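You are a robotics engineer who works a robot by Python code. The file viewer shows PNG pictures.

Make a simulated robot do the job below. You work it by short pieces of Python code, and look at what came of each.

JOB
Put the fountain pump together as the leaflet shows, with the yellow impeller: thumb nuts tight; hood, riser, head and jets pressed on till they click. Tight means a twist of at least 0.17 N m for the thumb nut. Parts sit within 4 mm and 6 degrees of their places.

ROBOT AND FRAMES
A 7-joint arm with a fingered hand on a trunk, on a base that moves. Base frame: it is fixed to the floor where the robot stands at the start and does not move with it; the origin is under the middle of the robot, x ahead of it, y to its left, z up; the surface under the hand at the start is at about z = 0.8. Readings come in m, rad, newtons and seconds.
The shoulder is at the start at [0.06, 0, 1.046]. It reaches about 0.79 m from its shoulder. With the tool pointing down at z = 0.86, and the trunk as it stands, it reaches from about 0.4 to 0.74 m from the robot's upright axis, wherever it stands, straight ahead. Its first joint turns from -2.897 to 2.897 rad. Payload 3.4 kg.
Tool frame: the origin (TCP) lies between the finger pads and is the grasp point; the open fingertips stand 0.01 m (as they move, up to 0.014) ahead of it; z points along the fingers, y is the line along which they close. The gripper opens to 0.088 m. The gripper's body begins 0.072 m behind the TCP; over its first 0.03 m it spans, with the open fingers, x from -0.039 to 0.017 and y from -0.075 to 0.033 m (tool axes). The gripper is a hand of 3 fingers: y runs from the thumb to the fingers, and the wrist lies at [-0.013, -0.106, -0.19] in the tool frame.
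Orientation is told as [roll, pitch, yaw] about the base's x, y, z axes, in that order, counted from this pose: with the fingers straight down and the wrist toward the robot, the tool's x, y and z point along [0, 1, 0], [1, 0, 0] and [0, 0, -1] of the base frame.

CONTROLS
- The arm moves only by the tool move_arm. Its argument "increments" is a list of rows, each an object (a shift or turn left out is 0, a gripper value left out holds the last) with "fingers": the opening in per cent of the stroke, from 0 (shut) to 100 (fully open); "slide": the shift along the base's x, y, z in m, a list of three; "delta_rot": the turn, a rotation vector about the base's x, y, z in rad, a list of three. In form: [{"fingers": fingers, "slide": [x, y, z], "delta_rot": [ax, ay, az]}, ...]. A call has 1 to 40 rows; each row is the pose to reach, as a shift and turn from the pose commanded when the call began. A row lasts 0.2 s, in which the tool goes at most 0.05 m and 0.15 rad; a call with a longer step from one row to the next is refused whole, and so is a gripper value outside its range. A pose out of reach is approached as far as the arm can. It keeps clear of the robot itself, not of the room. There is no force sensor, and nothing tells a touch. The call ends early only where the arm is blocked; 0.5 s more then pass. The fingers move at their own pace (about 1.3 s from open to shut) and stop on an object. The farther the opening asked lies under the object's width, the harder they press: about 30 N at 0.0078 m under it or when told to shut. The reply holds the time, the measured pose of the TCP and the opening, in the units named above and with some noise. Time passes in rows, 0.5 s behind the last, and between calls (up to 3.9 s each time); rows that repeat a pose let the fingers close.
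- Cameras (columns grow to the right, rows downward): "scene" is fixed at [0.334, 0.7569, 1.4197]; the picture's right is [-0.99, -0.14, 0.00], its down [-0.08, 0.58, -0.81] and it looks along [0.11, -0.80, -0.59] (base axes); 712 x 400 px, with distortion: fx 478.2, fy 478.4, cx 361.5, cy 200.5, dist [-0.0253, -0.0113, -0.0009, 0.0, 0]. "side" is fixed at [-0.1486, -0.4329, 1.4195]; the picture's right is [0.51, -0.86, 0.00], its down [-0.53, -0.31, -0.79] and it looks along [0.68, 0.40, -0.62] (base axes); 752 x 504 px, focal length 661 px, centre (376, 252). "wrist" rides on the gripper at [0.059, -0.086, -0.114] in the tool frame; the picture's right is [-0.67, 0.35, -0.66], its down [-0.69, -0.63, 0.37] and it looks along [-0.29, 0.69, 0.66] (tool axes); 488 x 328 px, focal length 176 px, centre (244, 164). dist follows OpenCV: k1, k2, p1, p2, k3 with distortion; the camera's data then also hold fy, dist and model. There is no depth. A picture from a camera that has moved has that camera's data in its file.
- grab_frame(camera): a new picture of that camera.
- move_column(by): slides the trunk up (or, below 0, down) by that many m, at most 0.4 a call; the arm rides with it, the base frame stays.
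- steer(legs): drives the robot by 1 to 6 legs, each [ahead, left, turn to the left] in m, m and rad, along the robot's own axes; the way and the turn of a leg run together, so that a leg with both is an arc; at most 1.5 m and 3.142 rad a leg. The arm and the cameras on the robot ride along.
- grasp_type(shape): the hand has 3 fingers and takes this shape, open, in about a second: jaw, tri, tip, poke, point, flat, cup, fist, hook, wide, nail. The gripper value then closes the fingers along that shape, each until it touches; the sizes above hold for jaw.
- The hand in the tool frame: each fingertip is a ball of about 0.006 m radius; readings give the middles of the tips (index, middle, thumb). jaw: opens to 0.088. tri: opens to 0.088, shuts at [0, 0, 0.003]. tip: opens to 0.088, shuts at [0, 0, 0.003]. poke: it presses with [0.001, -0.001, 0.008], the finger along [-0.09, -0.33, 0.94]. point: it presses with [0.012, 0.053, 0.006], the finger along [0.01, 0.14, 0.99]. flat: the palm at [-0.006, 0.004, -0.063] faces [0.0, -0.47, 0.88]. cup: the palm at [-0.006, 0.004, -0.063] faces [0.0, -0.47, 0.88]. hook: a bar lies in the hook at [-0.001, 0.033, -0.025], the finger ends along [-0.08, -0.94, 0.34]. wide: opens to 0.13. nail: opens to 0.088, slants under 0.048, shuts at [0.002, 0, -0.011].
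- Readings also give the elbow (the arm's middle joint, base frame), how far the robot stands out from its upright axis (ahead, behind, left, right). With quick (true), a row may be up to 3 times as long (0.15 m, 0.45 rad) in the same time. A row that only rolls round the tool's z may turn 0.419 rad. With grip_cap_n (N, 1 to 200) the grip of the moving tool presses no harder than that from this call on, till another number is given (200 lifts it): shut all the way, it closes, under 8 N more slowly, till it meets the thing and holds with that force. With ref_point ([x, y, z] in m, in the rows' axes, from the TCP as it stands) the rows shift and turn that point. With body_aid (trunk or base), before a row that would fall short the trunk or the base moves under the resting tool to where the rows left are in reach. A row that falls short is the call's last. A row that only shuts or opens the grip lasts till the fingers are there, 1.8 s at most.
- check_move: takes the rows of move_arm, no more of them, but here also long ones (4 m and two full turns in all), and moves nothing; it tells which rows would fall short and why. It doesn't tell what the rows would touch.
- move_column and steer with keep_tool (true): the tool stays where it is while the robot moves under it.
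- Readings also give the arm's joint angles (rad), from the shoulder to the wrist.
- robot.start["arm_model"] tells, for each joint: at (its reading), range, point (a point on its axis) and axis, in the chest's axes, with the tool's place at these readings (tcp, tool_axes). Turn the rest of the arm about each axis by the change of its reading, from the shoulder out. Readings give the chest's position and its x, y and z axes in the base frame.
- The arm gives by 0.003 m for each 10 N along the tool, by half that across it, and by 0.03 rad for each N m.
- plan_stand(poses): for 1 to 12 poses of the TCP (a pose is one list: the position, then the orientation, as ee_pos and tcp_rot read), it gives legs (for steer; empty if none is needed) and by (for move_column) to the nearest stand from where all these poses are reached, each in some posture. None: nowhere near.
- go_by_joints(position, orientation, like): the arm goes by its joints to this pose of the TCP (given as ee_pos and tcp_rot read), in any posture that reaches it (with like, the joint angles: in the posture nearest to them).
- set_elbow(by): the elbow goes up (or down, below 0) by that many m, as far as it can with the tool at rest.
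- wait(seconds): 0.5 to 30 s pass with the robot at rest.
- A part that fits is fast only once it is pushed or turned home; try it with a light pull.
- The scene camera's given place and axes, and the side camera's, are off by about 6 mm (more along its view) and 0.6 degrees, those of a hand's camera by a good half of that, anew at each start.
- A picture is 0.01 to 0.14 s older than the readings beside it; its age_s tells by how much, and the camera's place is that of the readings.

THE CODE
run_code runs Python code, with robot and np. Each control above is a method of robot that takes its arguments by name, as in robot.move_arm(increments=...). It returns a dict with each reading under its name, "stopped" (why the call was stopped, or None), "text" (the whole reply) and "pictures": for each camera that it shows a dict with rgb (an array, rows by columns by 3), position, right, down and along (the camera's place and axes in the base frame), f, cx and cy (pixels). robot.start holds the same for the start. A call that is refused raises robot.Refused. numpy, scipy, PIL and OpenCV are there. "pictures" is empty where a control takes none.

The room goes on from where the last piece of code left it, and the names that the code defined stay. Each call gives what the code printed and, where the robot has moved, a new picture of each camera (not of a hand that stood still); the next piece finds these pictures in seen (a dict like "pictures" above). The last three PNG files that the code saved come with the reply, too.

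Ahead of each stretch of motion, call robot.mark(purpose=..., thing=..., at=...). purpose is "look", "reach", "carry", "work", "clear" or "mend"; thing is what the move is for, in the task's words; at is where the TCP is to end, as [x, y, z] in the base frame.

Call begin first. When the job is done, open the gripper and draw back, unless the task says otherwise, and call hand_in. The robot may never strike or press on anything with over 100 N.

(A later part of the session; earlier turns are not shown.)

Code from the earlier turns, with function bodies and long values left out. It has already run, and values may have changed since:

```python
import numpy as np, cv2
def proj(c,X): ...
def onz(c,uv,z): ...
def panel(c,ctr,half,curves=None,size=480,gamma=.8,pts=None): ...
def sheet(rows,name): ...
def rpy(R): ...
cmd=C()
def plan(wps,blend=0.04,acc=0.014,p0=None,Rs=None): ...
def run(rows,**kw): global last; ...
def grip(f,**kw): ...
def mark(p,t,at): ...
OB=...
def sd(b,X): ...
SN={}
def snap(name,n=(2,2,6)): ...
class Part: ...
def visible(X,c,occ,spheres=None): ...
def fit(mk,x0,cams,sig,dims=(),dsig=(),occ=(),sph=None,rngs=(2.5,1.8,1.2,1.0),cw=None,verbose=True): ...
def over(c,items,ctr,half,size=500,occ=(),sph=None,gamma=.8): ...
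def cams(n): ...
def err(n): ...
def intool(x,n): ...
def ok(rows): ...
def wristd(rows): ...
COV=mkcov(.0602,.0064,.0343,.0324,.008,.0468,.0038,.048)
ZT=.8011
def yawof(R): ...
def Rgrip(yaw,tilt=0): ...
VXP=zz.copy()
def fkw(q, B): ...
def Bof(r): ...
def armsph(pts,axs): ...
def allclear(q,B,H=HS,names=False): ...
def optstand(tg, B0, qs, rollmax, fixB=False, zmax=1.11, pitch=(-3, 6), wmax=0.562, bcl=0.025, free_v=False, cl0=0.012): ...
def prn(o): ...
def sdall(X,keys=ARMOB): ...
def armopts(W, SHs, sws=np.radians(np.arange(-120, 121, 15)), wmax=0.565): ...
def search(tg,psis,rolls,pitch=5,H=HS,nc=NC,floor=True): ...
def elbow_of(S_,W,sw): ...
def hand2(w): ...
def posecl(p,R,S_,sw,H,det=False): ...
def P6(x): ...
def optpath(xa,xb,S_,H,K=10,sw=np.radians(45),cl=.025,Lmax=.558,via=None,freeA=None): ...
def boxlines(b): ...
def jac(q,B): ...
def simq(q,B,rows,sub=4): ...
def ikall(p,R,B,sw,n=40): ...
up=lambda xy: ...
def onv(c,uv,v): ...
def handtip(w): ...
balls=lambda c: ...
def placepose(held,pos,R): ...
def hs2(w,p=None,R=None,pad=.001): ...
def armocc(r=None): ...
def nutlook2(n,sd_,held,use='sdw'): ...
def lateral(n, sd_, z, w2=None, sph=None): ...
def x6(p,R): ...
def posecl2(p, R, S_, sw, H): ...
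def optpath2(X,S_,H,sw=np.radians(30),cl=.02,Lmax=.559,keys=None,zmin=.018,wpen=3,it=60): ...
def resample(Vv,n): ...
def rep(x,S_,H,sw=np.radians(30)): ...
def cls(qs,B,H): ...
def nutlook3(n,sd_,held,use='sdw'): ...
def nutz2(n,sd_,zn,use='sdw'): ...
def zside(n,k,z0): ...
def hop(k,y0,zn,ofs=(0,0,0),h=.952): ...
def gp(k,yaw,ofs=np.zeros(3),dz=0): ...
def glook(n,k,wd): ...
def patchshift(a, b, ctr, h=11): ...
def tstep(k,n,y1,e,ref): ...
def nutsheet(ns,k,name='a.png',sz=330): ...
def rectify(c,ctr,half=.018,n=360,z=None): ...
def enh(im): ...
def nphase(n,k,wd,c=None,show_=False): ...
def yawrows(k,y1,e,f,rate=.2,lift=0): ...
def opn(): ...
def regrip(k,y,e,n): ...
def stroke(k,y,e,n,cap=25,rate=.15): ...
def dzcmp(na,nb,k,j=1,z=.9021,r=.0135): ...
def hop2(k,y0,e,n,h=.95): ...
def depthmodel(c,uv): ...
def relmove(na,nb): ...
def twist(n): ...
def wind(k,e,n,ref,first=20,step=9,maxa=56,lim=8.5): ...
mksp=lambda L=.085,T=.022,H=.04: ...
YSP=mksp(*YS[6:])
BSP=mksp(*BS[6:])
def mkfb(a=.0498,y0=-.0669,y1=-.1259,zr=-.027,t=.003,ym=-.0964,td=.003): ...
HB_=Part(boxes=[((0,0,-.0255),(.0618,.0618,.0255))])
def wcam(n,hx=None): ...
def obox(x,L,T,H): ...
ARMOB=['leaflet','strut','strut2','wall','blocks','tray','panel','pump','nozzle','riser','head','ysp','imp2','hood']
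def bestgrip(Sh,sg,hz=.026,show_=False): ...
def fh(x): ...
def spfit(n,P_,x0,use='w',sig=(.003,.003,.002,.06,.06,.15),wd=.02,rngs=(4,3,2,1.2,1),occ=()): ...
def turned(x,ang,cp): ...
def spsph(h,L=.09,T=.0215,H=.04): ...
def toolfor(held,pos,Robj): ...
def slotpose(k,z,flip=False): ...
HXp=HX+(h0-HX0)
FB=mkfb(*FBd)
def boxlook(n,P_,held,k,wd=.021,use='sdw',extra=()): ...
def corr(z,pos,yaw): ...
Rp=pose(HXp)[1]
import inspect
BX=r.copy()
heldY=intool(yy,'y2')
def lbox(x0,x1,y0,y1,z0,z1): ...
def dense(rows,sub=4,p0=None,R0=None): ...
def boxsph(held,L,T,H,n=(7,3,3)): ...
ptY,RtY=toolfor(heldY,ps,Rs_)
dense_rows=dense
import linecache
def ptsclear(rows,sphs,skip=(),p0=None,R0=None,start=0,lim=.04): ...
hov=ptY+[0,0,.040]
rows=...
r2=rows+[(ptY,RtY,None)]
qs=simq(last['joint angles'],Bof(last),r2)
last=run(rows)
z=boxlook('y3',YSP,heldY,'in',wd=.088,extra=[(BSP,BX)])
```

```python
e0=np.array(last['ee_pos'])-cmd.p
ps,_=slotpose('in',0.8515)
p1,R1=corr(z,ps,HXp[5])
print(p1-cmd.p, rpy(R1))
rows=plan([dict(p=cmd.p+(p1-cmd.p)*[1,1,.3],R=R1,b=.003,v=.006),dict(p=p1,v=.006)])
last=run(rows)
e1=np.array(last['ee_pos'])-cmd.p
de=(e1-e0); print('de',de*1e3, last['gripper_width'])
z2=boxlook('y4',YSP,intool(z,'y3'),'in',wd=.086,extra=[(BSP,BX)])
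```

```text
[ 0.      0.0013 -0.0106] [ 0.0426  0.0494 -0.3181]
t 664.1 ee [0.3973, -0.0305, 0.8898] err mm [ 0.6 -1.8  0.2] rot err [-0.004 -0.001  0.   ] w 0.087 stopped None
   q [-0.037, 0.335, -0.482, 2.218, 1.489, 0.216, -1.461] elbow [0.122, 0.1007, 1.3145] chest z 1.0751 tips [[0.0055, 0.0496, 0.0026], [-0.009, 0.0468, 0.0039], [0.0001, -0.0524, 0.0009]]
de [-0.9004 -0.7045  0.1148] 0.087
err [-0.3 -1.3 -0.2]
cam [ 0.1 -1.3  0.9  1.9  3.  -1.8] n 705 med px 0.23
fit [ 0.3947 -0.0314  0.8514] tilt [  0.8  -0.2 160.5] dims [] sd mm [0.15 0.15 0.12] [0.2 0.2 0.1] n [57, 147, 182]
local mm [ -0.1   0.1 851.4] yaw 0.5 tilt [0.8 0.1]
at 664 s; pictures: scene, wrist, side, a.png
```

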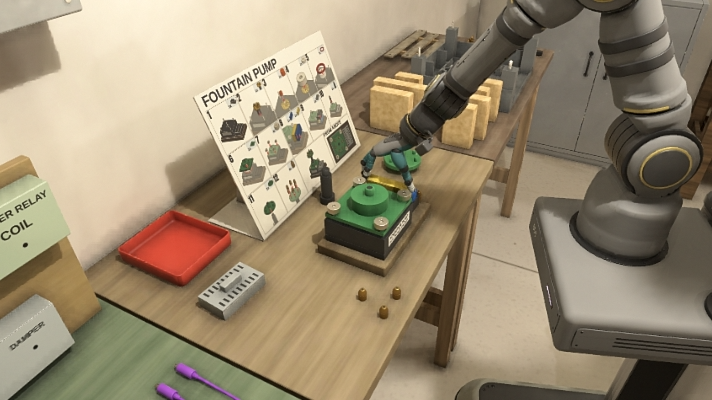

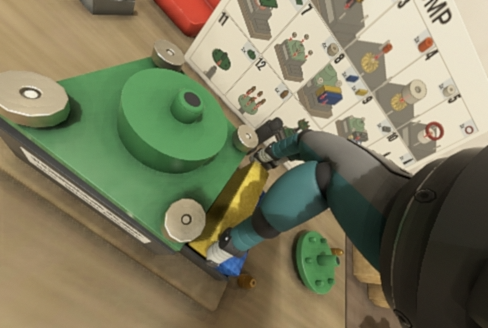

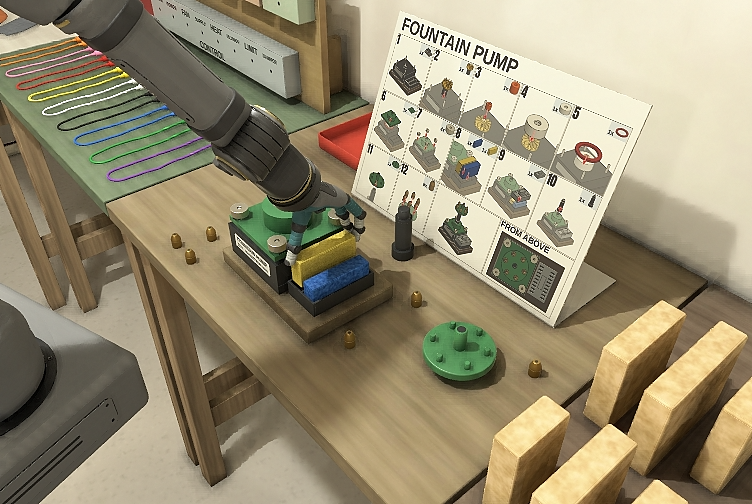

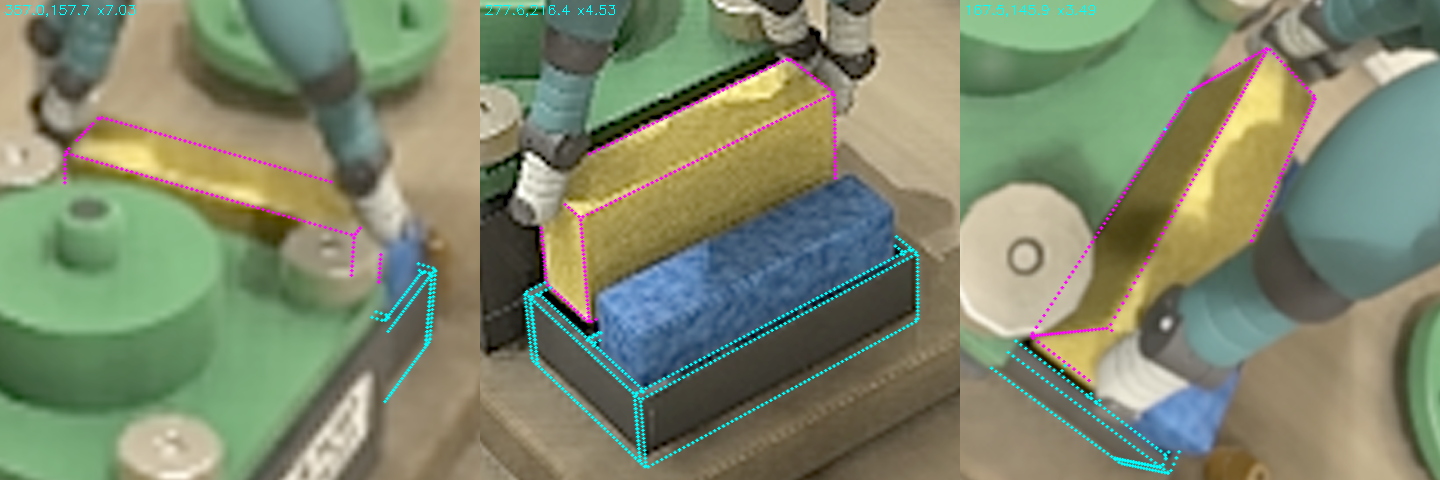

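```python
rows=plan([dict(p=cmd.p+[0,0,-.0255],v=.008)])
print(len(rows))
last=run(rows)
z3=boxlook('y5',YSP,intool(z2,'y4'),'in',wd=.086,extra=[(BSP,BX)])
```

```text
4
t 665.5 ee [0.3963, -0.0305, 0.8639] err mm [-0.4 -1.8 -0.2] rot err [-0.004 -0.001  0.   ] w 0.0813 stopped None
   q [-0.021, 0.421, -0.464, 2.215, 1.838, 0.243, -1.789] elbow [0.1425, 0.0988, 1.303] chest z 1.0751 tips [[0.0055, 0.0496, 0.0026], [-0.0102, 0.0469, 0.0025], [0.0001, -0.0524, 0.0009]]
err [ 0.2 -1.8  1.5]
cam [-1.5  0.3  2.   2.5  5.4 -3.7] n 764 med px 0.31
fit [ 0.3948 -0.0323  0.8268] tilt [ -0.2   0.5 159.7] dims [] sd mm [0.23 0.39 0.12] [0.5 0.3 0.2] n [13, 103, 99]
local mm [  0.3  -0.7 826.8] yaw -0.3 tilt [-0.4  0.4]
at 665 s; pictures: scene, wrist, side, a.png
```

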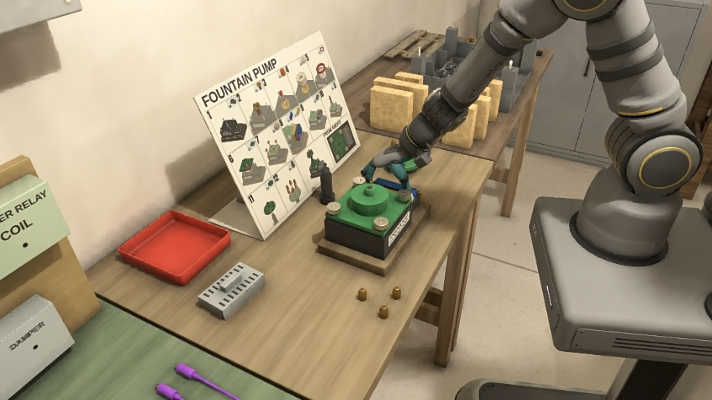

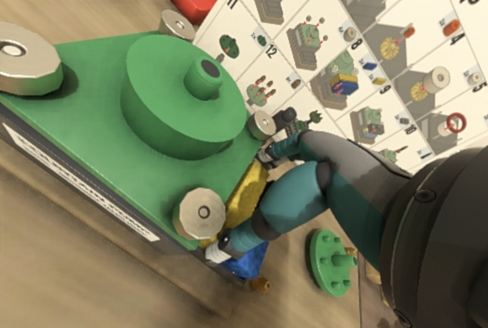

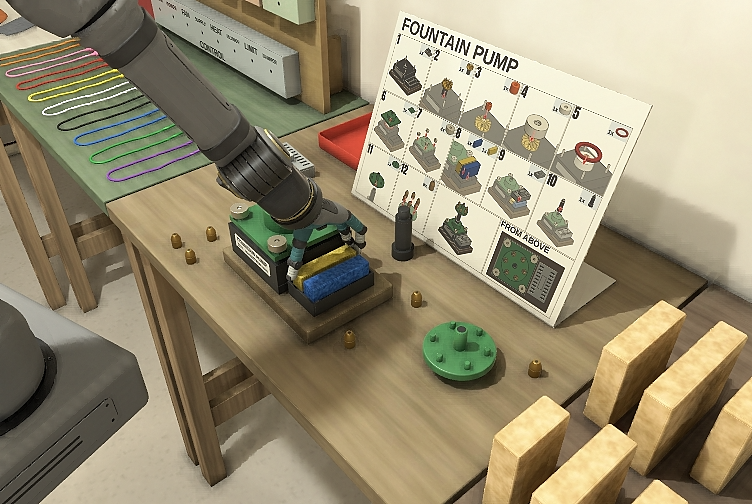

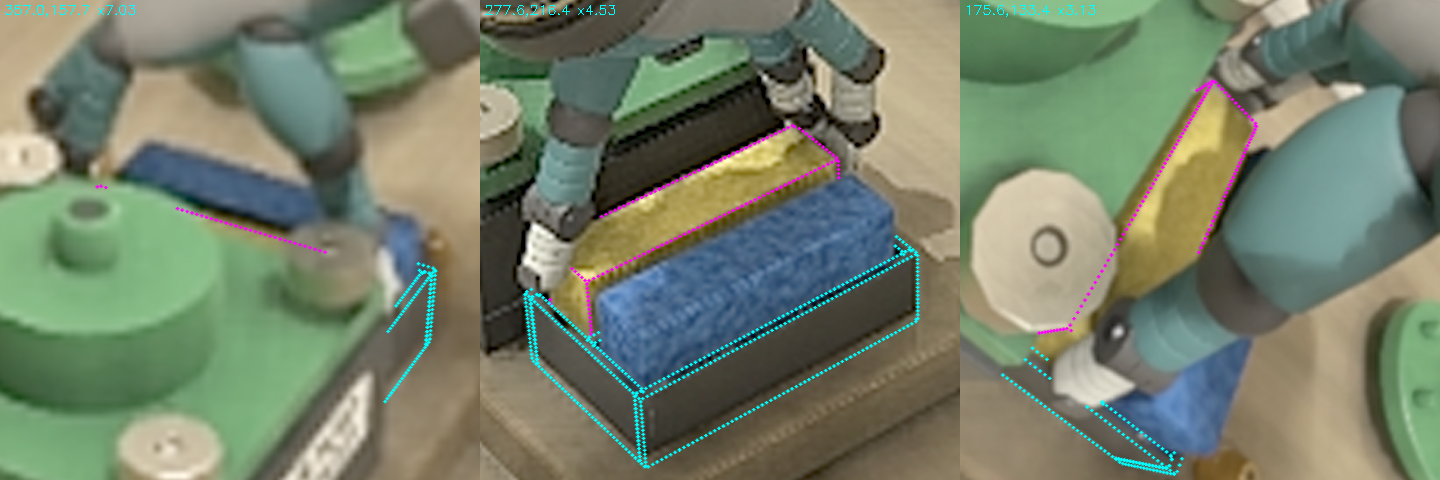

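```python
YX2=z3.copy()
hc=np.array([.637,.222,.82])
print(list(SN.keys()))
good=[]
for n in SN:
    try:
        s_,d_,w_=cams(n)
    except Exception as ex: continue
    uv=proj(w_,hc[None])[0]; dist=np.linalg.norm(np.array(w_['position'])-hc) if isinstance(w_,dict) else None
    if 20<uv[0]<468 and 20<uv[1]<308 and (hc-np.array(w_['position']))@np.array(w_['along'])>0: good.append((round(dist,3),n,uv.round()))
print(sorted(good)[:20])
```

```text
['imp_pre', 'imp_grip', 'imp_over', 'imp_in', 'imp_dn', 'bush_pre', 'start', 'bush_grip', 'bush_over', 'bush_in', 'cap_pre', 'cap_grip', 'cap_over', 'cap_dn', 'ring_pre', 'ring_grip', 'ring_up', 'ring_pre2', 'ring_dn2', 'ring_grip2', 'ring_up2', 'ring_over', 'ring_in', 'ring_in2', 'ring_rel', 'cov_pre', 'cov_grip', 'cov_over', 'cov_in', 'cov_in2', 'cov_dn', 'n1_pre', 'n1_dn', 'n1_grip', 'n1_over', 'n1_in', 'n1_in2', 'n1_t1', 'n1_r1', 'n1_g1', 'n1_t2', 'n1_c0', 'n1_c1', 'n1_c2', 'n1_c3', 'n1_c4', 'n1_c5', 'n1_c6', 'n1_c7', 'n1_c8', 'n1_c9', 'n1_b3', 'n2_pre', 'n2_grip', 'n2_over', 'n2_in', 'n2_c0', 'n2_c1', 'n2_c2', 'n2_c3', 'n2_c4', 'n2_c5', 'n2_c6', 'n2_c7', 'n2_c8', 'n2_c9', 'n2_open', 'c0', 'a0', 'a1', 'a2', 'a3', 'a4', 'a5', 'a6', 'a7', 'a8', 'a9', 'b0', 'b1', 'b2', 'b3', 'b4', 'b5', 'b6', 'b7', 'b8', 'b9', 'f1', 'f2', 'f3', 'f4', 'f5', 'f6', 'f7', 'f8', 'f9', 'f9b', 'f10', 'l0', 'l1', 'l2', 'l3', 'l4', 'l5', 'l6', 'l7', 't0', 't1', 't2', 't3', 't4', 't5', 't5o', 't6', 't7', 't7o', 't8', 't9', 't9o', 't10', 't11', 't11o', 'u0', 'u1', 'u1o', 'u2', 'u3', 'u3o', 'u4', 'u5_0', 'u5_1', 'u5_2', 'u5o', 'v0', 'v1_0', 'v1_1', 'v1_2', 'v1_3', 'v1_4', 'v1_5', 'v1o', 'v2', 'v3_0', 'v3_1', 'v3_2', 'v3o', 'w0', 'w1_0', 'w1o', 'w2_0', 'w2_1', 'w2_2', 'w2_3', 'w2o', 'x0', 'x1_0', 'x1o', 'g0', 'g1', 'g2', 'g3', 'g4', 'g5', 'g6', 'g7', 'g8',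 'g9', 'y0', 'y1', 'y2', 'y3', 'y4', 'y5']
[(np.float64(0.154), 'imp_grip', array([ 93., 159.])), (np.float64(0.195), 'ring_pre2', array([195.,  83.])), (np.float64(0.2), 'imp_pre', array([ 99., 174.])), (np.float64(0.215), 'ring_grip', array([220.,  66.])), (np.float64(0.22), 'g6', array([109., 149.])), (np.float64(0.224), 'ring_pre', array([210.,  80.])), (np.float64(0.227), 'ring_up', array([209.,  80.])), (np.float64(0.24), 'ring_dn2', array([238.,  49.])), (np.float64(0.24), 'ring_grip2', array([238.,  49.])), (np.float64(0.251), 'ring_up2', array([229.,  61.])), (np.float64(0.267), 'g0', array([154., 162.])), (np.float64(0.274), 't3', array([68., 57.])), (np.float64(0.295), 't2', array([123.,  59.])), (np.float64(0.314), 't0', array([169.,  71.])), (np.float64(0.314), 't1', array([169.,  72.])), (np.float64(0.317), 'cov_grip', array([292., 121.])), (np.float64(0.319), 't11o', array([184.,  72.])), (np.float64(0.32), 't11', array([186.,  76.])), (np.float64(0.32), 't7o', array([184.,  71.])), (np.float64(0.321), 't7', array([183.,  71.]))]
at 665 s; pictures: none, as the robot has not moved
```

```python
s,d,w=cams('y5')
W=lambda n: cams(n)[2]
sheet([[panel(c,hc,.075,size=500) for c in (s,d,W('g6'))],[panel(W(n),hc,.075,size=500) for n in ('imp_grip','ring_pre2','g0')]],'a.png')
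```

```text
at 665 s; pictures: a.png
```

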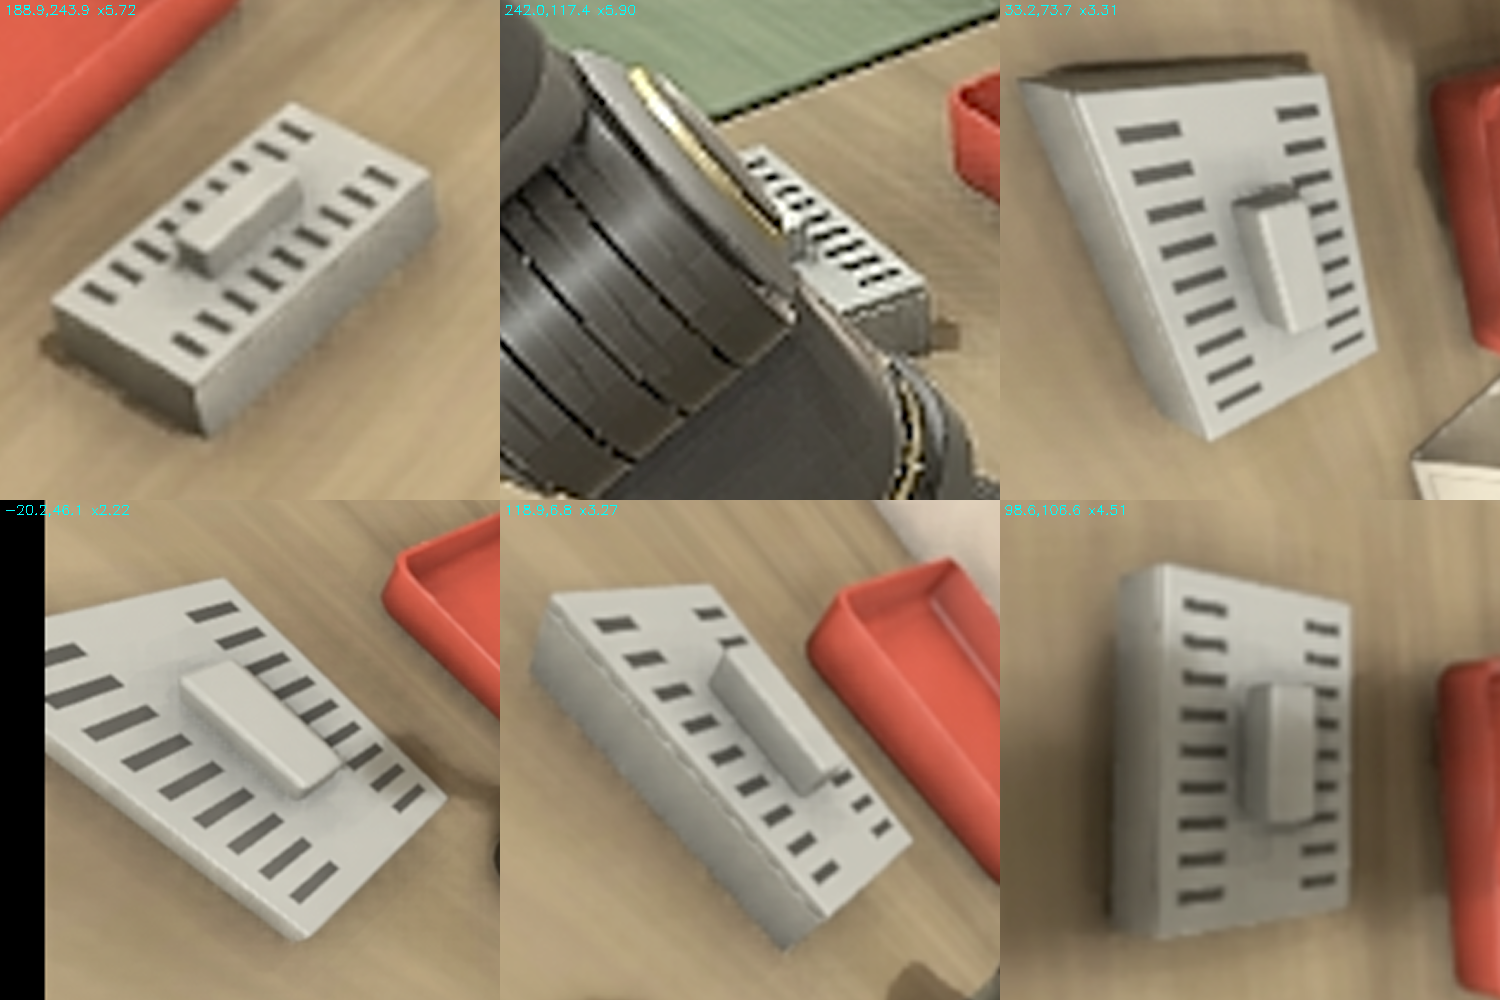

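```python
px=lambda q,o,k: np.array(o)+(np.array(q)+.5)/k
cs=[onz(s,px(q,(188.9,243.9),5.72),.823) for q in [(52,298),(293,103),(430,172),(193,385)]]
cs=np.array(cs).reshape(4,3); print(cs, np.linalg.norm(np.roll(cs,-1,0)-cs,axis=1))
c0=cs.mean(0); ax=(cs[1]-cs[0]+cs[2]-cs[3]); yh=np.arctan2(ax[1],ax[0]); print(c0,np.degrees(yh))
def mkhood(L=.10,T=.059,H=.022,l=.04,t=.012,h=.012):
    return Part(boxes=[((0,0,H/2),(L/2,T/2,H/2)),((0,0,H+h/2),(l/2,t/2,h/2))])
cc=[s,cams('y0')[1],W('g6'),W('imp_grip'),W('ring_pre2'),W('g0'),W('imp_pre')]
hz=fit(mkhood,[c0[0],c0[1],ZT,0,0,yh],cc,[.003,.003,.0002,.001,.001,.05],dims=[.10,.059,.022,.04,.012,.012],dsig=[.004]*6,rngs=(6,4,3,2,1.2,1))
HOOD=mkhood(*hz[6:]); HDX=hz[:6].copy()
sheet([[over(c,[(HOOD,HDX)],hc,.075,size=500) for c in cc[:3]],[over(c,[(HOOD,HDX)],hc,.075,size=500) for c in cc[3:6]]],'a.png')
```

```text
[[0.6862 0.2519 0.823 ]
 [0.6445 0.1621 0.823 ]
 [0.5917 0.1855 0.823 ]
 [0.6325 0.2773 0.823 ]] [0.0991 0.0577 0.1005 0.0594]
[0.6387 0.2192 0.823 ] -114.4508868535565
fit [0.6383 0.2198 0.8008] tilt [   0.    -0.  -114.3] dims [0.0998 0.059  0.0241 0.0389 0.0135 0.0131] sd mm [0.04 0.04 0.15] [0. 0. 0.] n [224, 243, 308, 351, 274, 206, 274]
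at 665 s; pictures: a.png
```

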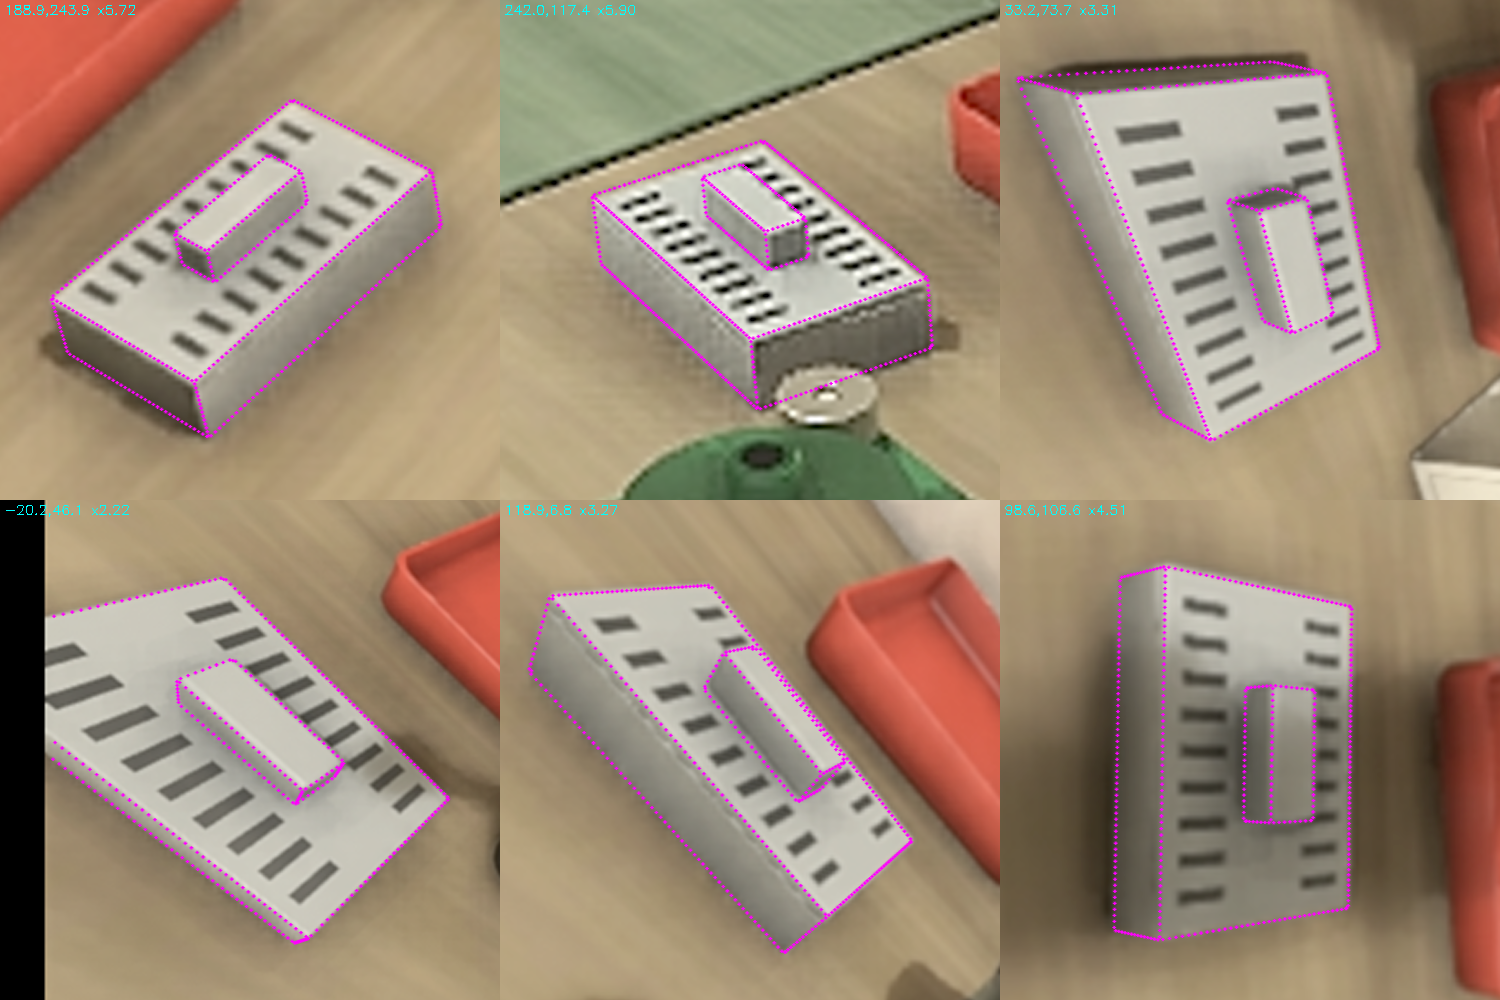

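```python
HDX[2]=ZT
OB['yellow']=obox(YX2,.09,.0215,.04); OB['hood']=obox(HDX,.1,.059,.024)
pctw=lambda w: w/.13*100
RH=Rgrip(-24.3,0); pgH=HDX[:3]+[0,0,.024+.0102]+0.002*RH[:,0]
rows=[(cmd.p,cmd.R,78)]+plan([dict(p=cmd.p+[0,-.002,.07],b=.025,v=.03),dict(p=[.45,.02,.975],R=Rgrip(-22,5),f=pctw(.06),b=.04),dict(p=[.59,.18,.935],f=pctw(.036),R=RH,b=.05),dict(p=pgH+[0,0,.028],R=RH,v=.02)])
print(len(rows),ok(rows),wristd(rows))
print(ptsclear(rows,hand2(.1),start=2))
r2=rows+plan([dict(p=pgH)],p0=rows[-1][0],Rs=RH); print(ok(r2),wristd(r2))
B=Bof(last)
qs=simq(last['joint angles'],B,r2); print(qs[::3].round(2)); print(cls(qs,B,hand2(.04)))
pc=HXp[:3]+Rp@[0,-.0964,0]; pc[2]=.8476+.0342
for yaw in (-110.1,69.9):
    r3=plan([dict(p=pgH+[-.01,0,.06]),dict(p=[.52,.10,.99],R=Rgrip((-24.3*2+yaw)/3,0)),dict(p=pc+[0,0,.09],R=Rgrip(yaw,0)),dict(p=pc)],p0=pgH,Rs=RH)
    q3=simq(qs[-1],B,r3); print(yaw,wristd(r3)); print(q3[::4].round(2),q3[-1].round(2))
    p,R,pts,axs=fkw(q3[-1],B); A=np.vstack([armsph(pts,axs),hs2(.0135,p,R)])
    X=np.array([HXp[:3]*[1,1,0]+Rp@[x,y,0]+[0,0,.8476] for x,y in [(-.05,-.067),(-.05,-.1258),(0,-.1258),(.05,-.1258)]])
    print(visible(X,d,[],A))
```

```text
17 True (np.float64(0.317), np.float64(0.548))
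{'pump': (0.0045, 2, 0), 'nut1': (0.0052, 2, 5), 'yellow': (0.0088, 2, 12), 'nut3': (0.0122, 2, 27), 'blue': (0.0149, 2, 12), 'fbox': (0.024, 2, 12), 'nozzle': (0.0252, 5, 24), 'hood': (0.0373, 16, 0)}
True (np.float64(0.317), np.float64(0.55))
[[-0.02  0.41 -0.46  2.22  1.83  0.24 -1.78]
 [-0.28  0.23 -0.72  2.2   0.92  0.27 -0.88]
 [-0.78  0.5  -1.02  1.89  0.57  0.46 -0.11]
 [-0.82  0.87 -0.98  1.51  0.63  0.56  0.21]
 [-0.76  1.1  -0.97  1.21  0.65  0.64  0.38]
 [-0.66  1.31 -0.97  0.91  0.65  0.7   0.53]
 [-0.64  1.38 -0.96  0.84  0.66  0.69  0.57]]
[0.002 0.005 0.01  0.026 0.019 0.032 0.03  0.037 0.05  0.05  0.05  0.05  0.05  0.05  0.047 0.035 0.029 0.019 0.007 0.001]
-110.1 (np.float64(0.409), np.float64(0.547))
[[-0.65  1.36 -0.96  0.87  0.66  0.69  0.56]
 [-0.9   1.04 -1.16  1.39  0.59  0.76  0.61]
 [-1.03  1.01 -1.42  1.66  0.52  0.93  0.89]
 [-0.94  1.1  -1.51  1.75  0.53  1.12  1.16]
 [-0.84  1.24 -1.36  1.81  0.64  1.03  1.3 ]] [-0.84  1.25 -1.34  1.81  0.65  1.02  1.3 ]
[ True  True  True  True]
69.9 (np.float64(0.411), np.float64(0.547))
[[-0.65  1.36 -0.96  0.87  0.66  0.69  0.56]
 [-0.63  0.71 -0.74  1.54  0.68  0.45 -0.24]
 [-0.11  0.36 -0.42  1.8   0.91  0.67 -1.29]
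 [ 0.19  0.44 -0.4   1.71  0.91  1.15 -1.93]
 [ 0.34  0.65 -0.37  1.64  0.88  1.28 -2.32]] [ 0.35  0.71 -0.35  1.64  0.9   1.25 -2.36]
[ True  True  True  True]
at 665 s; pictures: scene, wrist, side
```

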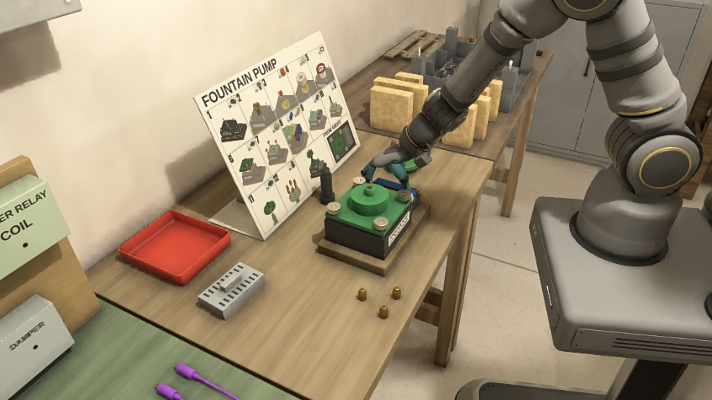

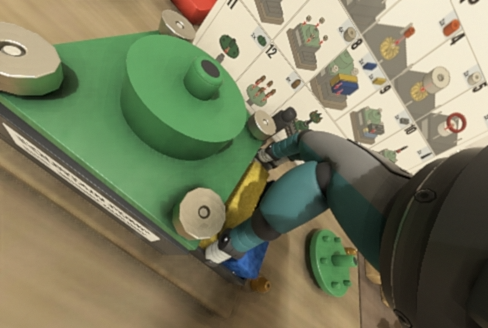

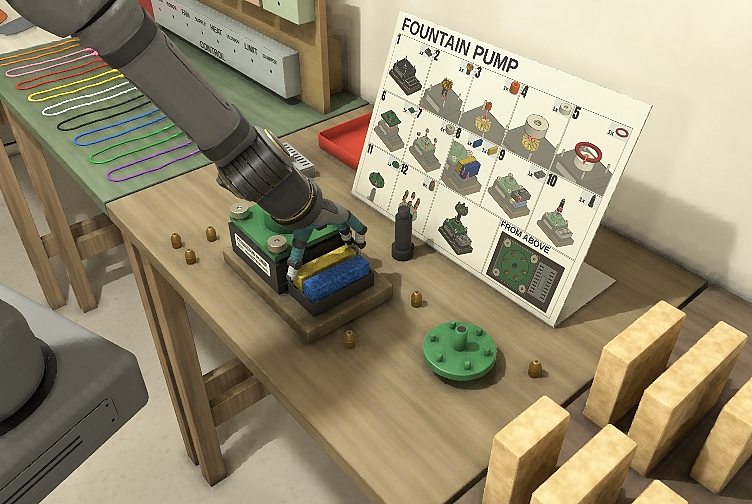

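```python
mark('clear','yellow sponge',cmd.p+[0,0,.07])
rows=[(cmd.p,cmd.R,78)]+plan([dict(p=cmd.p+[-.001,-.003,.07],b=.02,v=.02),dict(p=[.45,.02,.975],R=Rgrip(-22,5),f=pctw(.06),b=.04),dict(p=[.59,.18,.935],f=pctw(.036),R=RH,b=.05),dict(p=pgH+[0,0,.028],R=RH,v=.02)])
assert ok(rows)
last=run(rows[:1])
mark('reach','hood',pgH)
last=run(rows[1:])
s,d,w=snap('h0'); print(err('h0'))
hx=fit(HOOD,HDX,[w],[.002,.002,.002,.003,.003,.03],sph=hs2(0.036),rngs=(4,3,2,1.2,1))
print(intool(hx,'h0'))
for P_,x in ((YSP,YX2),(BSP,BX)): fit(P_,x,[s,d],[.002,.002,.003,.03,.03,.03],occ=[(FB,HXp),(HB_,HXp),(COV,VXP),(YSP,YX2) if P_ is BSP else (BSP,BX)],sph=armocc(),rngs=(3,2,1.2,1))
```

```text
t 666.9 ee [0.3962, -0.0304, 0.8638] err mm [-0.5 -1.7 -0.3] rot err [-0.004 -0.001  0.   ] w 0.0993 stopped None
   q [-0.021, 0.421, -0.464, 2.215, 1.836, 0.243, -1.789] elbow [0.1425, 0.0988, 1.303] chest z 1.0751 tips [[0.0044, 0.0532, 0.0018], [-0.0093, 0.0566, -0.0009], [0.0, -0.0579, -0.0026]]
t 670.8 ee [0.6391, 0.2191, 0.8617] err mm [-0.  -2.5 -1.6] rot err [-0.001 -0.001  0.003] w 0.0353 stopped None
   q [-0.627, 1.321, -0.92, 0.857, 0.586, 0.702, 0.571] elbow [0.2286, 0.2361, 1.121] chest z 1.0769 tips [[0.0054, 0.0235, 0.0031], [-0.0091, 0.0242, 0.0031], [-0.0003, -0.0243, 0.0034]]
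[ 0.0001 -0.0009 -0.0011]
fit [0.6379 0.2202 0.8021] tilt [   0.1   -0.  -114.5] dims [] sd mm [0.1  0.14 0.25] [0.1 0.1 0.1] n [263]
(array([-0.001 , -0.0011,  0.0601]), array([[-1.    , -0.0035, -0.0017],
       [-0.0035,  1.    ,  0.0012],
       [ 0.0017,  0.0012, -1.    ]]))
fit [ 0.3938 -0.0316  0.8264] tilt [  0.3   0.1 159.4] dims [] sd mm [0.96 0.78 0.92] [0.6 0.4 0.4] n [1, 128]
fit [ 0.3844 -0.057   0.8253] tilt [  0.8   1.3 -19.8] dims [] sd mm [1.13 0.81 1.08] [0.6 0.4 0.4] n [2, 139]
at 671 s; pictures: scene, wrist, side
```

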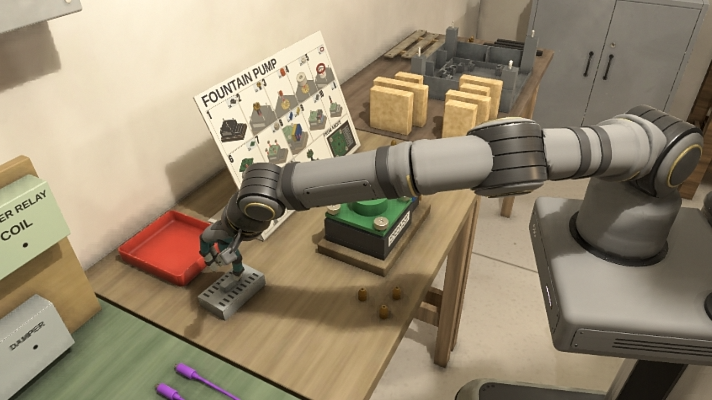

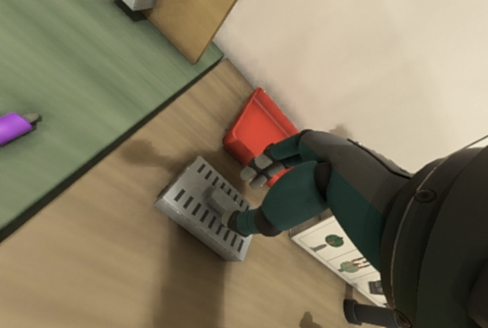

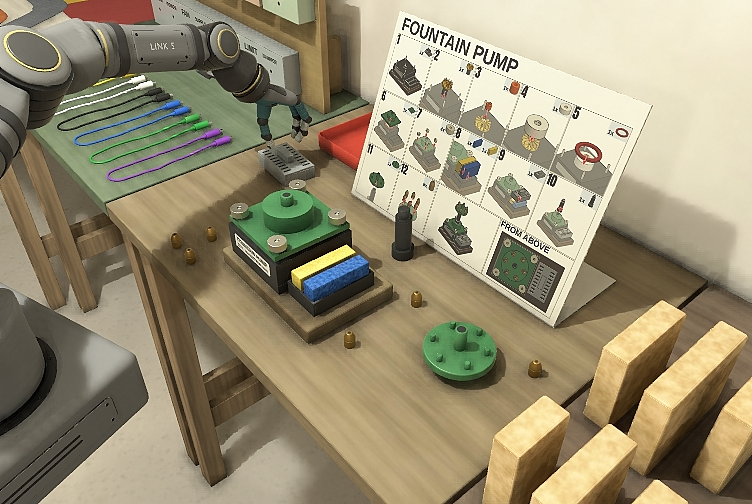

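```python
p=cmd.p+RH@np.array([.001,-.0011,.0255])
rows=plan([dict(p=p,v=.012,f=pctw(.03))])
assert ok(rows)
last=run(rows)
print(np.array(last['ee_pos'])[2]-ZT)
last=grip(0,grip_cap_n=20)
s,d,w=snap('h1'); print(err('h1'))
hx=fit(HOOD,HDX,[w],[.002,.002,.002,.02,.02,.03],sph=hs2(0.0135),rngs=(4,3,2,1.2,1))
print(intool(hx,'h1'))
hx2=fit(HOOD,HDX,[s,d],[.002,.002,.002,.02,.02,.03],sph=hs2(0.0135),rngs=(4,3,2,1.2,1))
print(intool(hx2,'h1'))
sheet([[over(c,[(HOOD,hx)],hc,.075,size=500,sph=hs2(.0135)) for c in (s,d,w)]],'a.png')
```

```text
t 671.8 ee [0.6392, 0.2219, 0.8357] err mm [ 0.7 -1.1 -2.1] rot err [-0.001 -0.001  0.003] w 0.0312 stopped None
   q [-0.62, 1.377, -0.908, 0.836, 0.586, 0.665, 0.599] elbow [0.2369, 0.2375, 1.1061] chest z 1.0769 tips [[0.0055, 0.0211, 0.0023], [-0.0089, 0.0225, 0.0031], [0.0, -0.0222, 0.0018]]
0.034599999999999964
t 673.6 ee [0.6393, 0.222, 0.8359] err mm [ 0.8 -1.  -1.9] rot err [-0.002 -0.002  0.003] w 0.007 stopped None
   q [-0.62, 1.377, -0.908, 0.836, 0.586, 0.665, 0.599] elbow [0.2369, 0.2375, 1.1061] chest z 1.0769 tips [[0.0082, 0.007, 0.0027], [-0.0073, 0.0096, 0.0028], [0.0, -0.013, 0.0023]]
[ 0.0013  0.0003 -0.0022]
fit [0.6369 0.2196 0.7996] tilt [  -1.8    1.9 -111.5] dims [] sd mm [0.24 0.33 0.38] [0.5 0.4 0.3] n [134]
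(array([-0.0045, -0.0013,  0.036 ]), array([[-0.9981,  0.0458,  0.0421],
       [ 0.0466,  0.9987,  0.0191],
       [-0.0411,  0.0211, -0.9989]]))
fit [0.637  0.2216 0.7994] tilt [   0.1    0.4 -106.2] dims [] sd mm [0.19 0.23 0.16] [0.2 0.3 0.2] n [160, 201]
(array([-0.0027, -0.002 ,  0.0362]), array([[-0.9904,  0.1385,  0.0008],
       [ 0.1385,  0.9903,  0.0096],
       [ 0.0005,  0.0096, -1.    ]]))
at 674 s; pictures: scene, wrist, side, a.png
```

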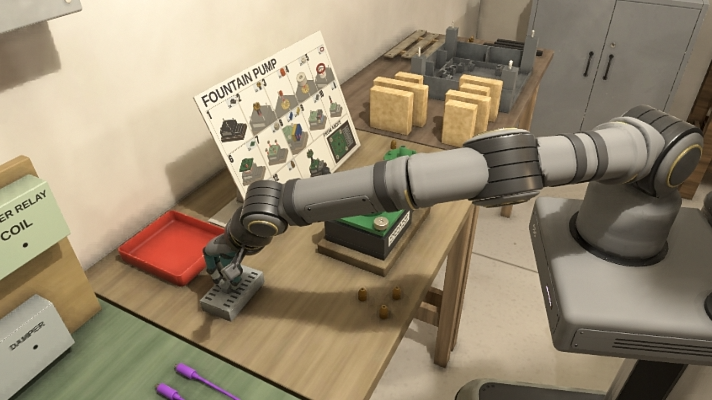

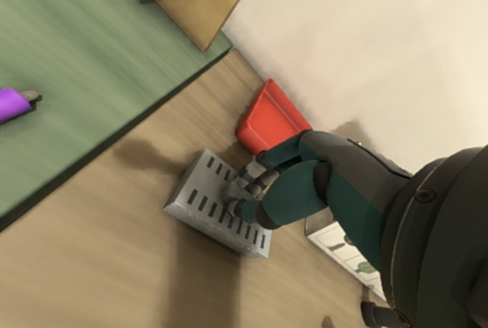

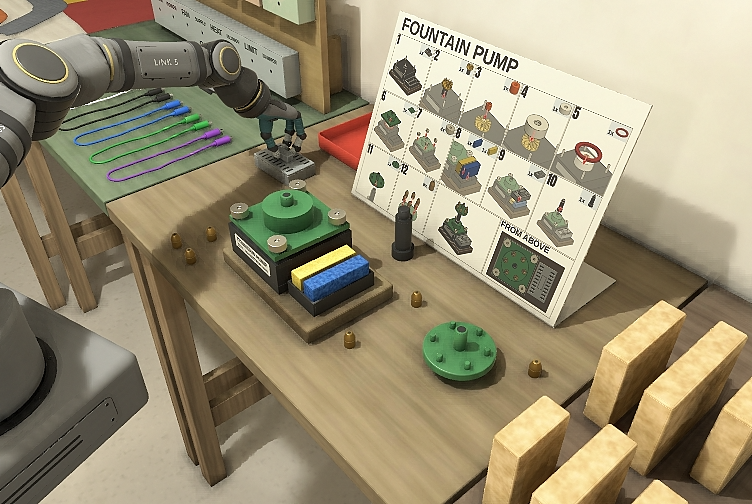

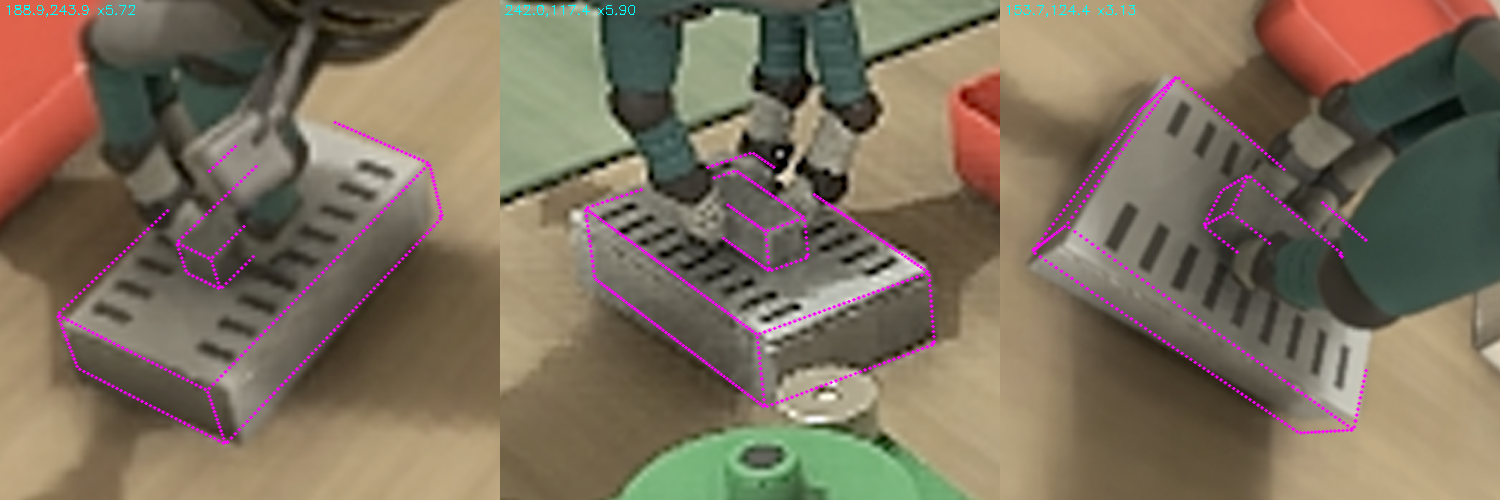

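```python
x0=hx2.copy(); x0[2]=ZT; x0[3:5]=0; x0[5]=np.radians(-105)
hx=fit(HOOD,x0,[w],[.002,.002,.002,.02,.02,.05],sph=hs2(0.0135),rngs=(4,3,2,1.2,1))
print(intool(hx,'h1'))
hx2=fit(HOOD,x0,[s,d],[.002,.002,.002,.02,.02,.05],sph=hs2(0.0135),rngs=(4,3,2,1.2,1))
print(intool(hx2,'h1'))
hx3=fit(HOOD,x0,[s,d,w],[.002,.002,.002,.02,.02,.05],sph=hs2(0.0135),rngs=(4,3,2,1.2,1))
sheet([[over(c,[(HOOD,hx3)],hc,.075,size=500,sph=hs2(.0135)) for c in (s,d,w)]],'a.png')
```

```text
fit [0.6369 0.2224 0.8017] tilt [   0.3    0.2 -106.2] dims [] sd mm [0.11 0.15 0.23] [0.2 0.2 0.1] n [244]
(array([-0.002 , -0.0024,  0.0339]), array([[-0.9903,  0.1391, -0.0036],
       [ 0.1391,  0.9902,  0.0076],
       [ 0.0046,  0.007 , -1.    ]]))
fit [0.637  0.2217 0.7994] tilt [   0.2    0.4 -105.9] dims [] sd mm [0.19 0.23 0.16] [0.2 0.3 0.2] n [159, 201]
(array([-0.0025, -0.0021,  0.0362]), array([[-0.9896,  0.1437, -0.0016],
       [ 0.1437,  0.9896,  0.01  ],
       [ 0.003 ,  0.0096, -0.9999]]))
fit [0.6374 0.2217 0.7994] tilt [   0.3    0.2 -106.3] dims [] sd mm [0.1  0.12 0.15] [0.2 0.2 0.1] n [160, 202, 226]
at 674 s; pictures: a.png
```

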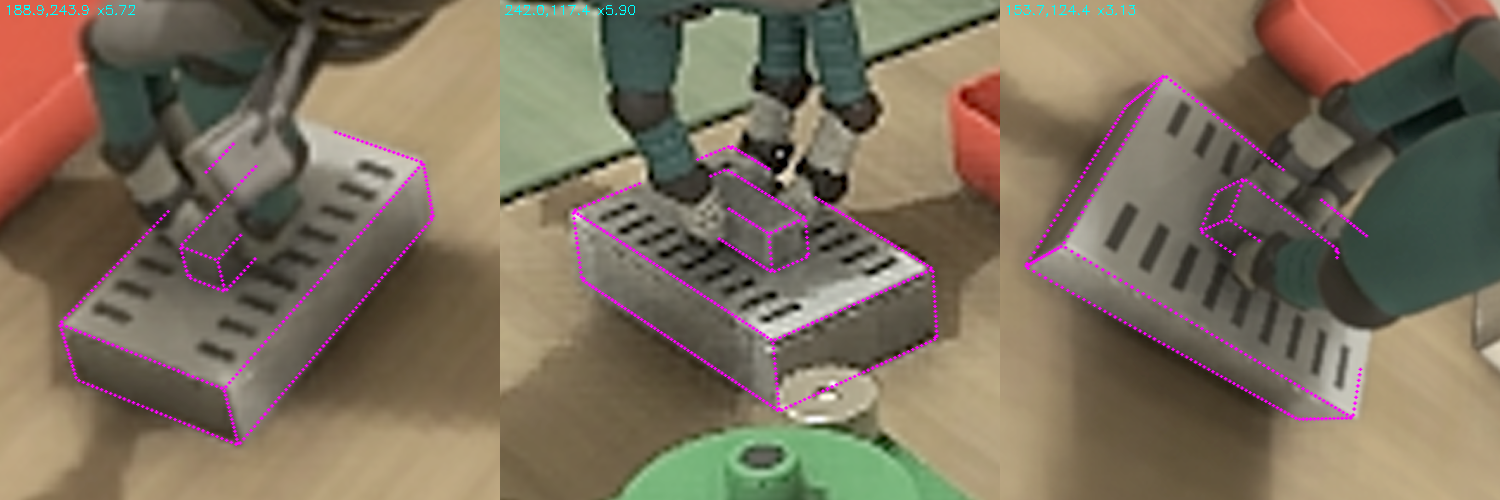

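```python
hh=hx.copy(); hh[2]=ZT; hh[3:5]=0
heldH=intool(hh,'h1'); print(heldH)
OB.pop('hood'); ARMOB.remove('hood')
def hoodpose(z): 
    p=HXp[:3]+Rp@[0,-.09638,0]; p[2]=z; return p,Rp
ptH,RtH=toolfor(heldH,*hoodpose(.8476)); print(ptH,yawof(RtH),rpy(RtH))
hov=ptH+[0,0,.026]+Rp@[0,-.001,0]
rows=plan([dict(p=cmd.p+[-.012,-.005,.07],b=.04),dict(p=[.52,.09,.99],R=Rgrip(10,0),b=.05),dict(p=ptH+Rp@[0,-.012,0]+[0,0,.10],R=RtH,b=.025),dict(p=hov,R=RtH,v=.018)])
print(len(rows),ok(rows),wristd(rows))
print(ptsclear(rows,boxsph(heldH,.1,.059,.024,(9,6,3)),start=1))
r2=rows+[(ptH,RtH,None)]
print(ptsclear(r2,hand2(.0135)))
qs=simq(last['joint angles'],Bof(last),r2); print(qs[::3].round(2)); print(cls(qs,Bof(last),hand2(.0135)))
```

```text
(array([-0.002 , -0.0024,  0.0345]), array([[-0.9903,  0.1391, -0.0007],
       [ 0.1391,  0.9903,  0.0025],
       [ 0.001 ,  0.0024, -1.    ]]))
[ 0.3894 -0.0416  0.8821] 61.99255313972998 [-0.0007 -0.0025  1.082 ]
19 True (np.float64(0.413), np.float64(0.547))
{'pump': (0.0058, 18, 160), 'blue': (0.0065, 18, 24), 'yellow': (0.0065, 18, 27), 'nut1': (0.0069, 18, 161), 'nut3': (0.0069, 18, 17), 'nozzle': (0.02, 12, 33), 'table': (0.0212, 1, 159), 'fbox': (0.026, 18, 78), 'nut0': (0.0374, 5, 126)}
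{'pump': (-0.0007, 19, 4), 'yellow': (0.0061, 19, 0), 'blue': (0.0064, 19, 24), 'nut1': (0.0126, 19, 19), 'nozzle': (0.0138, 19, 7), 'nut3': (0.0235, 19, 7), 'fbox': (0.0253, 19, 0), 'table': (0.0306, 0, 0)}
[[-0.63  1.34 -0.91  0.86  0.58  0.68  0.59]
 [-0.67  0.89 -0.79  1.35  0.59  0.52  0.1 ]
 [-0.23  0.42 -0.41  1.72  0.72  0.49 -0.81]
 [ 0.13  0.35 -0.3   1.79  0.9   0.82 -1.53]
 [ 0.34  0.42 -0.31  1.7   0.85  1.2  -1.97]
 [ 0.4   0.51 -0.31  1.69  0.84  1.25 -2.16]
 [ 0.41  0.59 -0.28  1.72  0.89  1.17 -2.23]]
[ 0.05   0.05   0.05   0.05   0.05   0.05   0.05   0.05   0.05   0.049  0.047  0.048  0.05   0.05   0.05   0.038  0.027  0.017  0.015 -0.001]
at 674 s; pictures: scene, wrist, side
```

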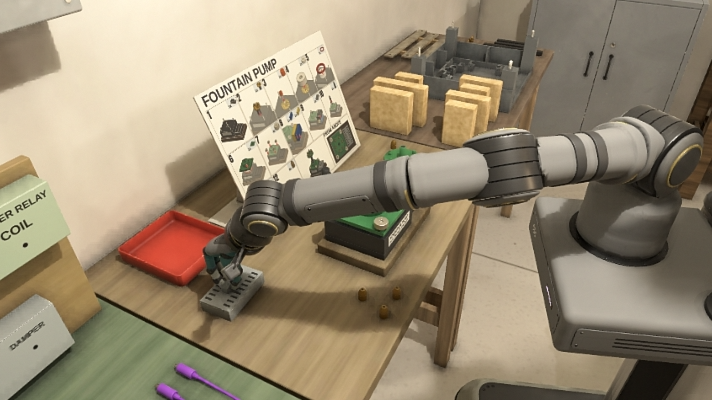

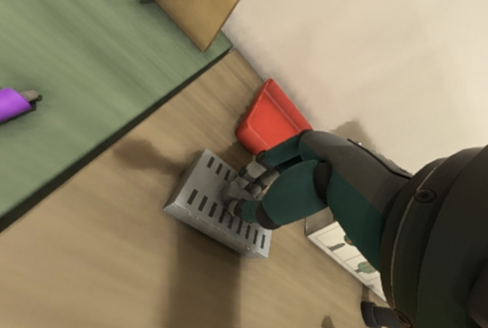

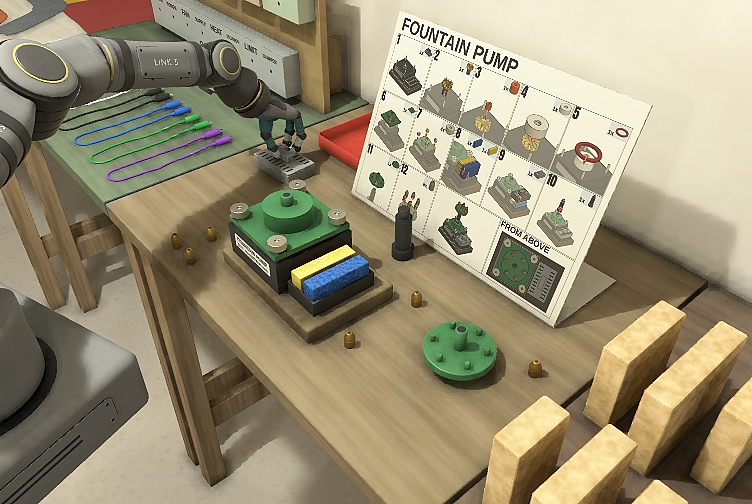

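```python
Rpf=Rp@np.diag([-1,-1,1.])
def hoodpose(z): 
    p=HXp[:3]+Rp@[0,-.09638,0]; p[2]=z; return p,Rpf
ptH,RtH=toolfor(heldH,*hoodpose(.8476)); print(ptH,yawof(RtH),rpy(RtH))
hov=ptH+[0,0,.026]+Rp@[0,-.001,0]
rows=plan([dict(p=cmd.p+[-.015,-.005,.07],b=.04),dict(p=[.51,.09,.99],R=Rgrip(-62,0),b=.05),dict(p=ptH+Rp@[0,-.012,0]+[0,0,.10],R=RtH,b=.025),dict(p=hov,R=RtH,v=.018)])
print(len(rows),ok(rows),wristd(rows))
print(ptsclear(rows,boxsph(heldH,.1,.059,.024,(9,6,3)),start=1))
r2=rows+[(ptH,RtH,None)]
print(ptsclear(r2,hand2(.0135)))
qs=simq(last['joint angles'],Bof(last),r2); print(qs[::3].round(2)); print(cls(qs,Bof(last),hand2(.0135)))
```

```text
[ 0.3907 -0.0476  0.8821] -118.00744679357416 [-0.0007 -0.0025 -2.0596]
20 True (np.float64(0.426), np.float64(0.547))
{'pump': (0.0058, 19, 1), 'blue': (0.0065, 19, 135), 'yellow': (0.0065, 19, 132), 'nut1': (0.0069, 19, 20), 'nut3': (0.0069, 19, 146), 'nozzle': (0.0198, 7, 147), 'table': (0.0209, 1, 159), 'fbox': (0.026, 19, 18), 'nut0': (0.0306, 5, 153)}
{'yellow': (0.0062, 20, 24), 'blue': (0.0063, 20, 12), 'pump': (0.01, 20, 27), 'nozzle': (0.0192, 20, 33), 'nut1': (0.0243, 20, 30), 'fbox': (0.0253, 20, 0), 'table': (0.0306, 0, 0), 'nut3': (0.0344, 20, 30)}
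[[-0.64  1.34 -0.91  0.87  0.58  0.68  0.59]
 [-0.81  1.09 -1.04  1.23  0.54  0.73  0.63]
 [-0.98  0.98 -1.28  1.51  0.47  0.88  0.85]
 [-0.99  1.02 -1.41  1.62  0.45  1.03  1.07]
 [-0.89  1.07 -1.48  1.67  0.46  1.18  1.26]
 [-0.79  1.12 -1.47  1.69  0.49  1.24  1.37]
 [-0.79  1.2  -1.38  1.72  0.56  1.16  1.42]]
[0.05  0.05  0.05  0.05  0.05  0.05  0.05  0.05  0.05  0.049 0.048 0.047 0.05  0.05  0.05  0.05  0.05  0.04  0.031 0.025 0.01 ]
at 674 s; pictures: scene, wrist, side
```

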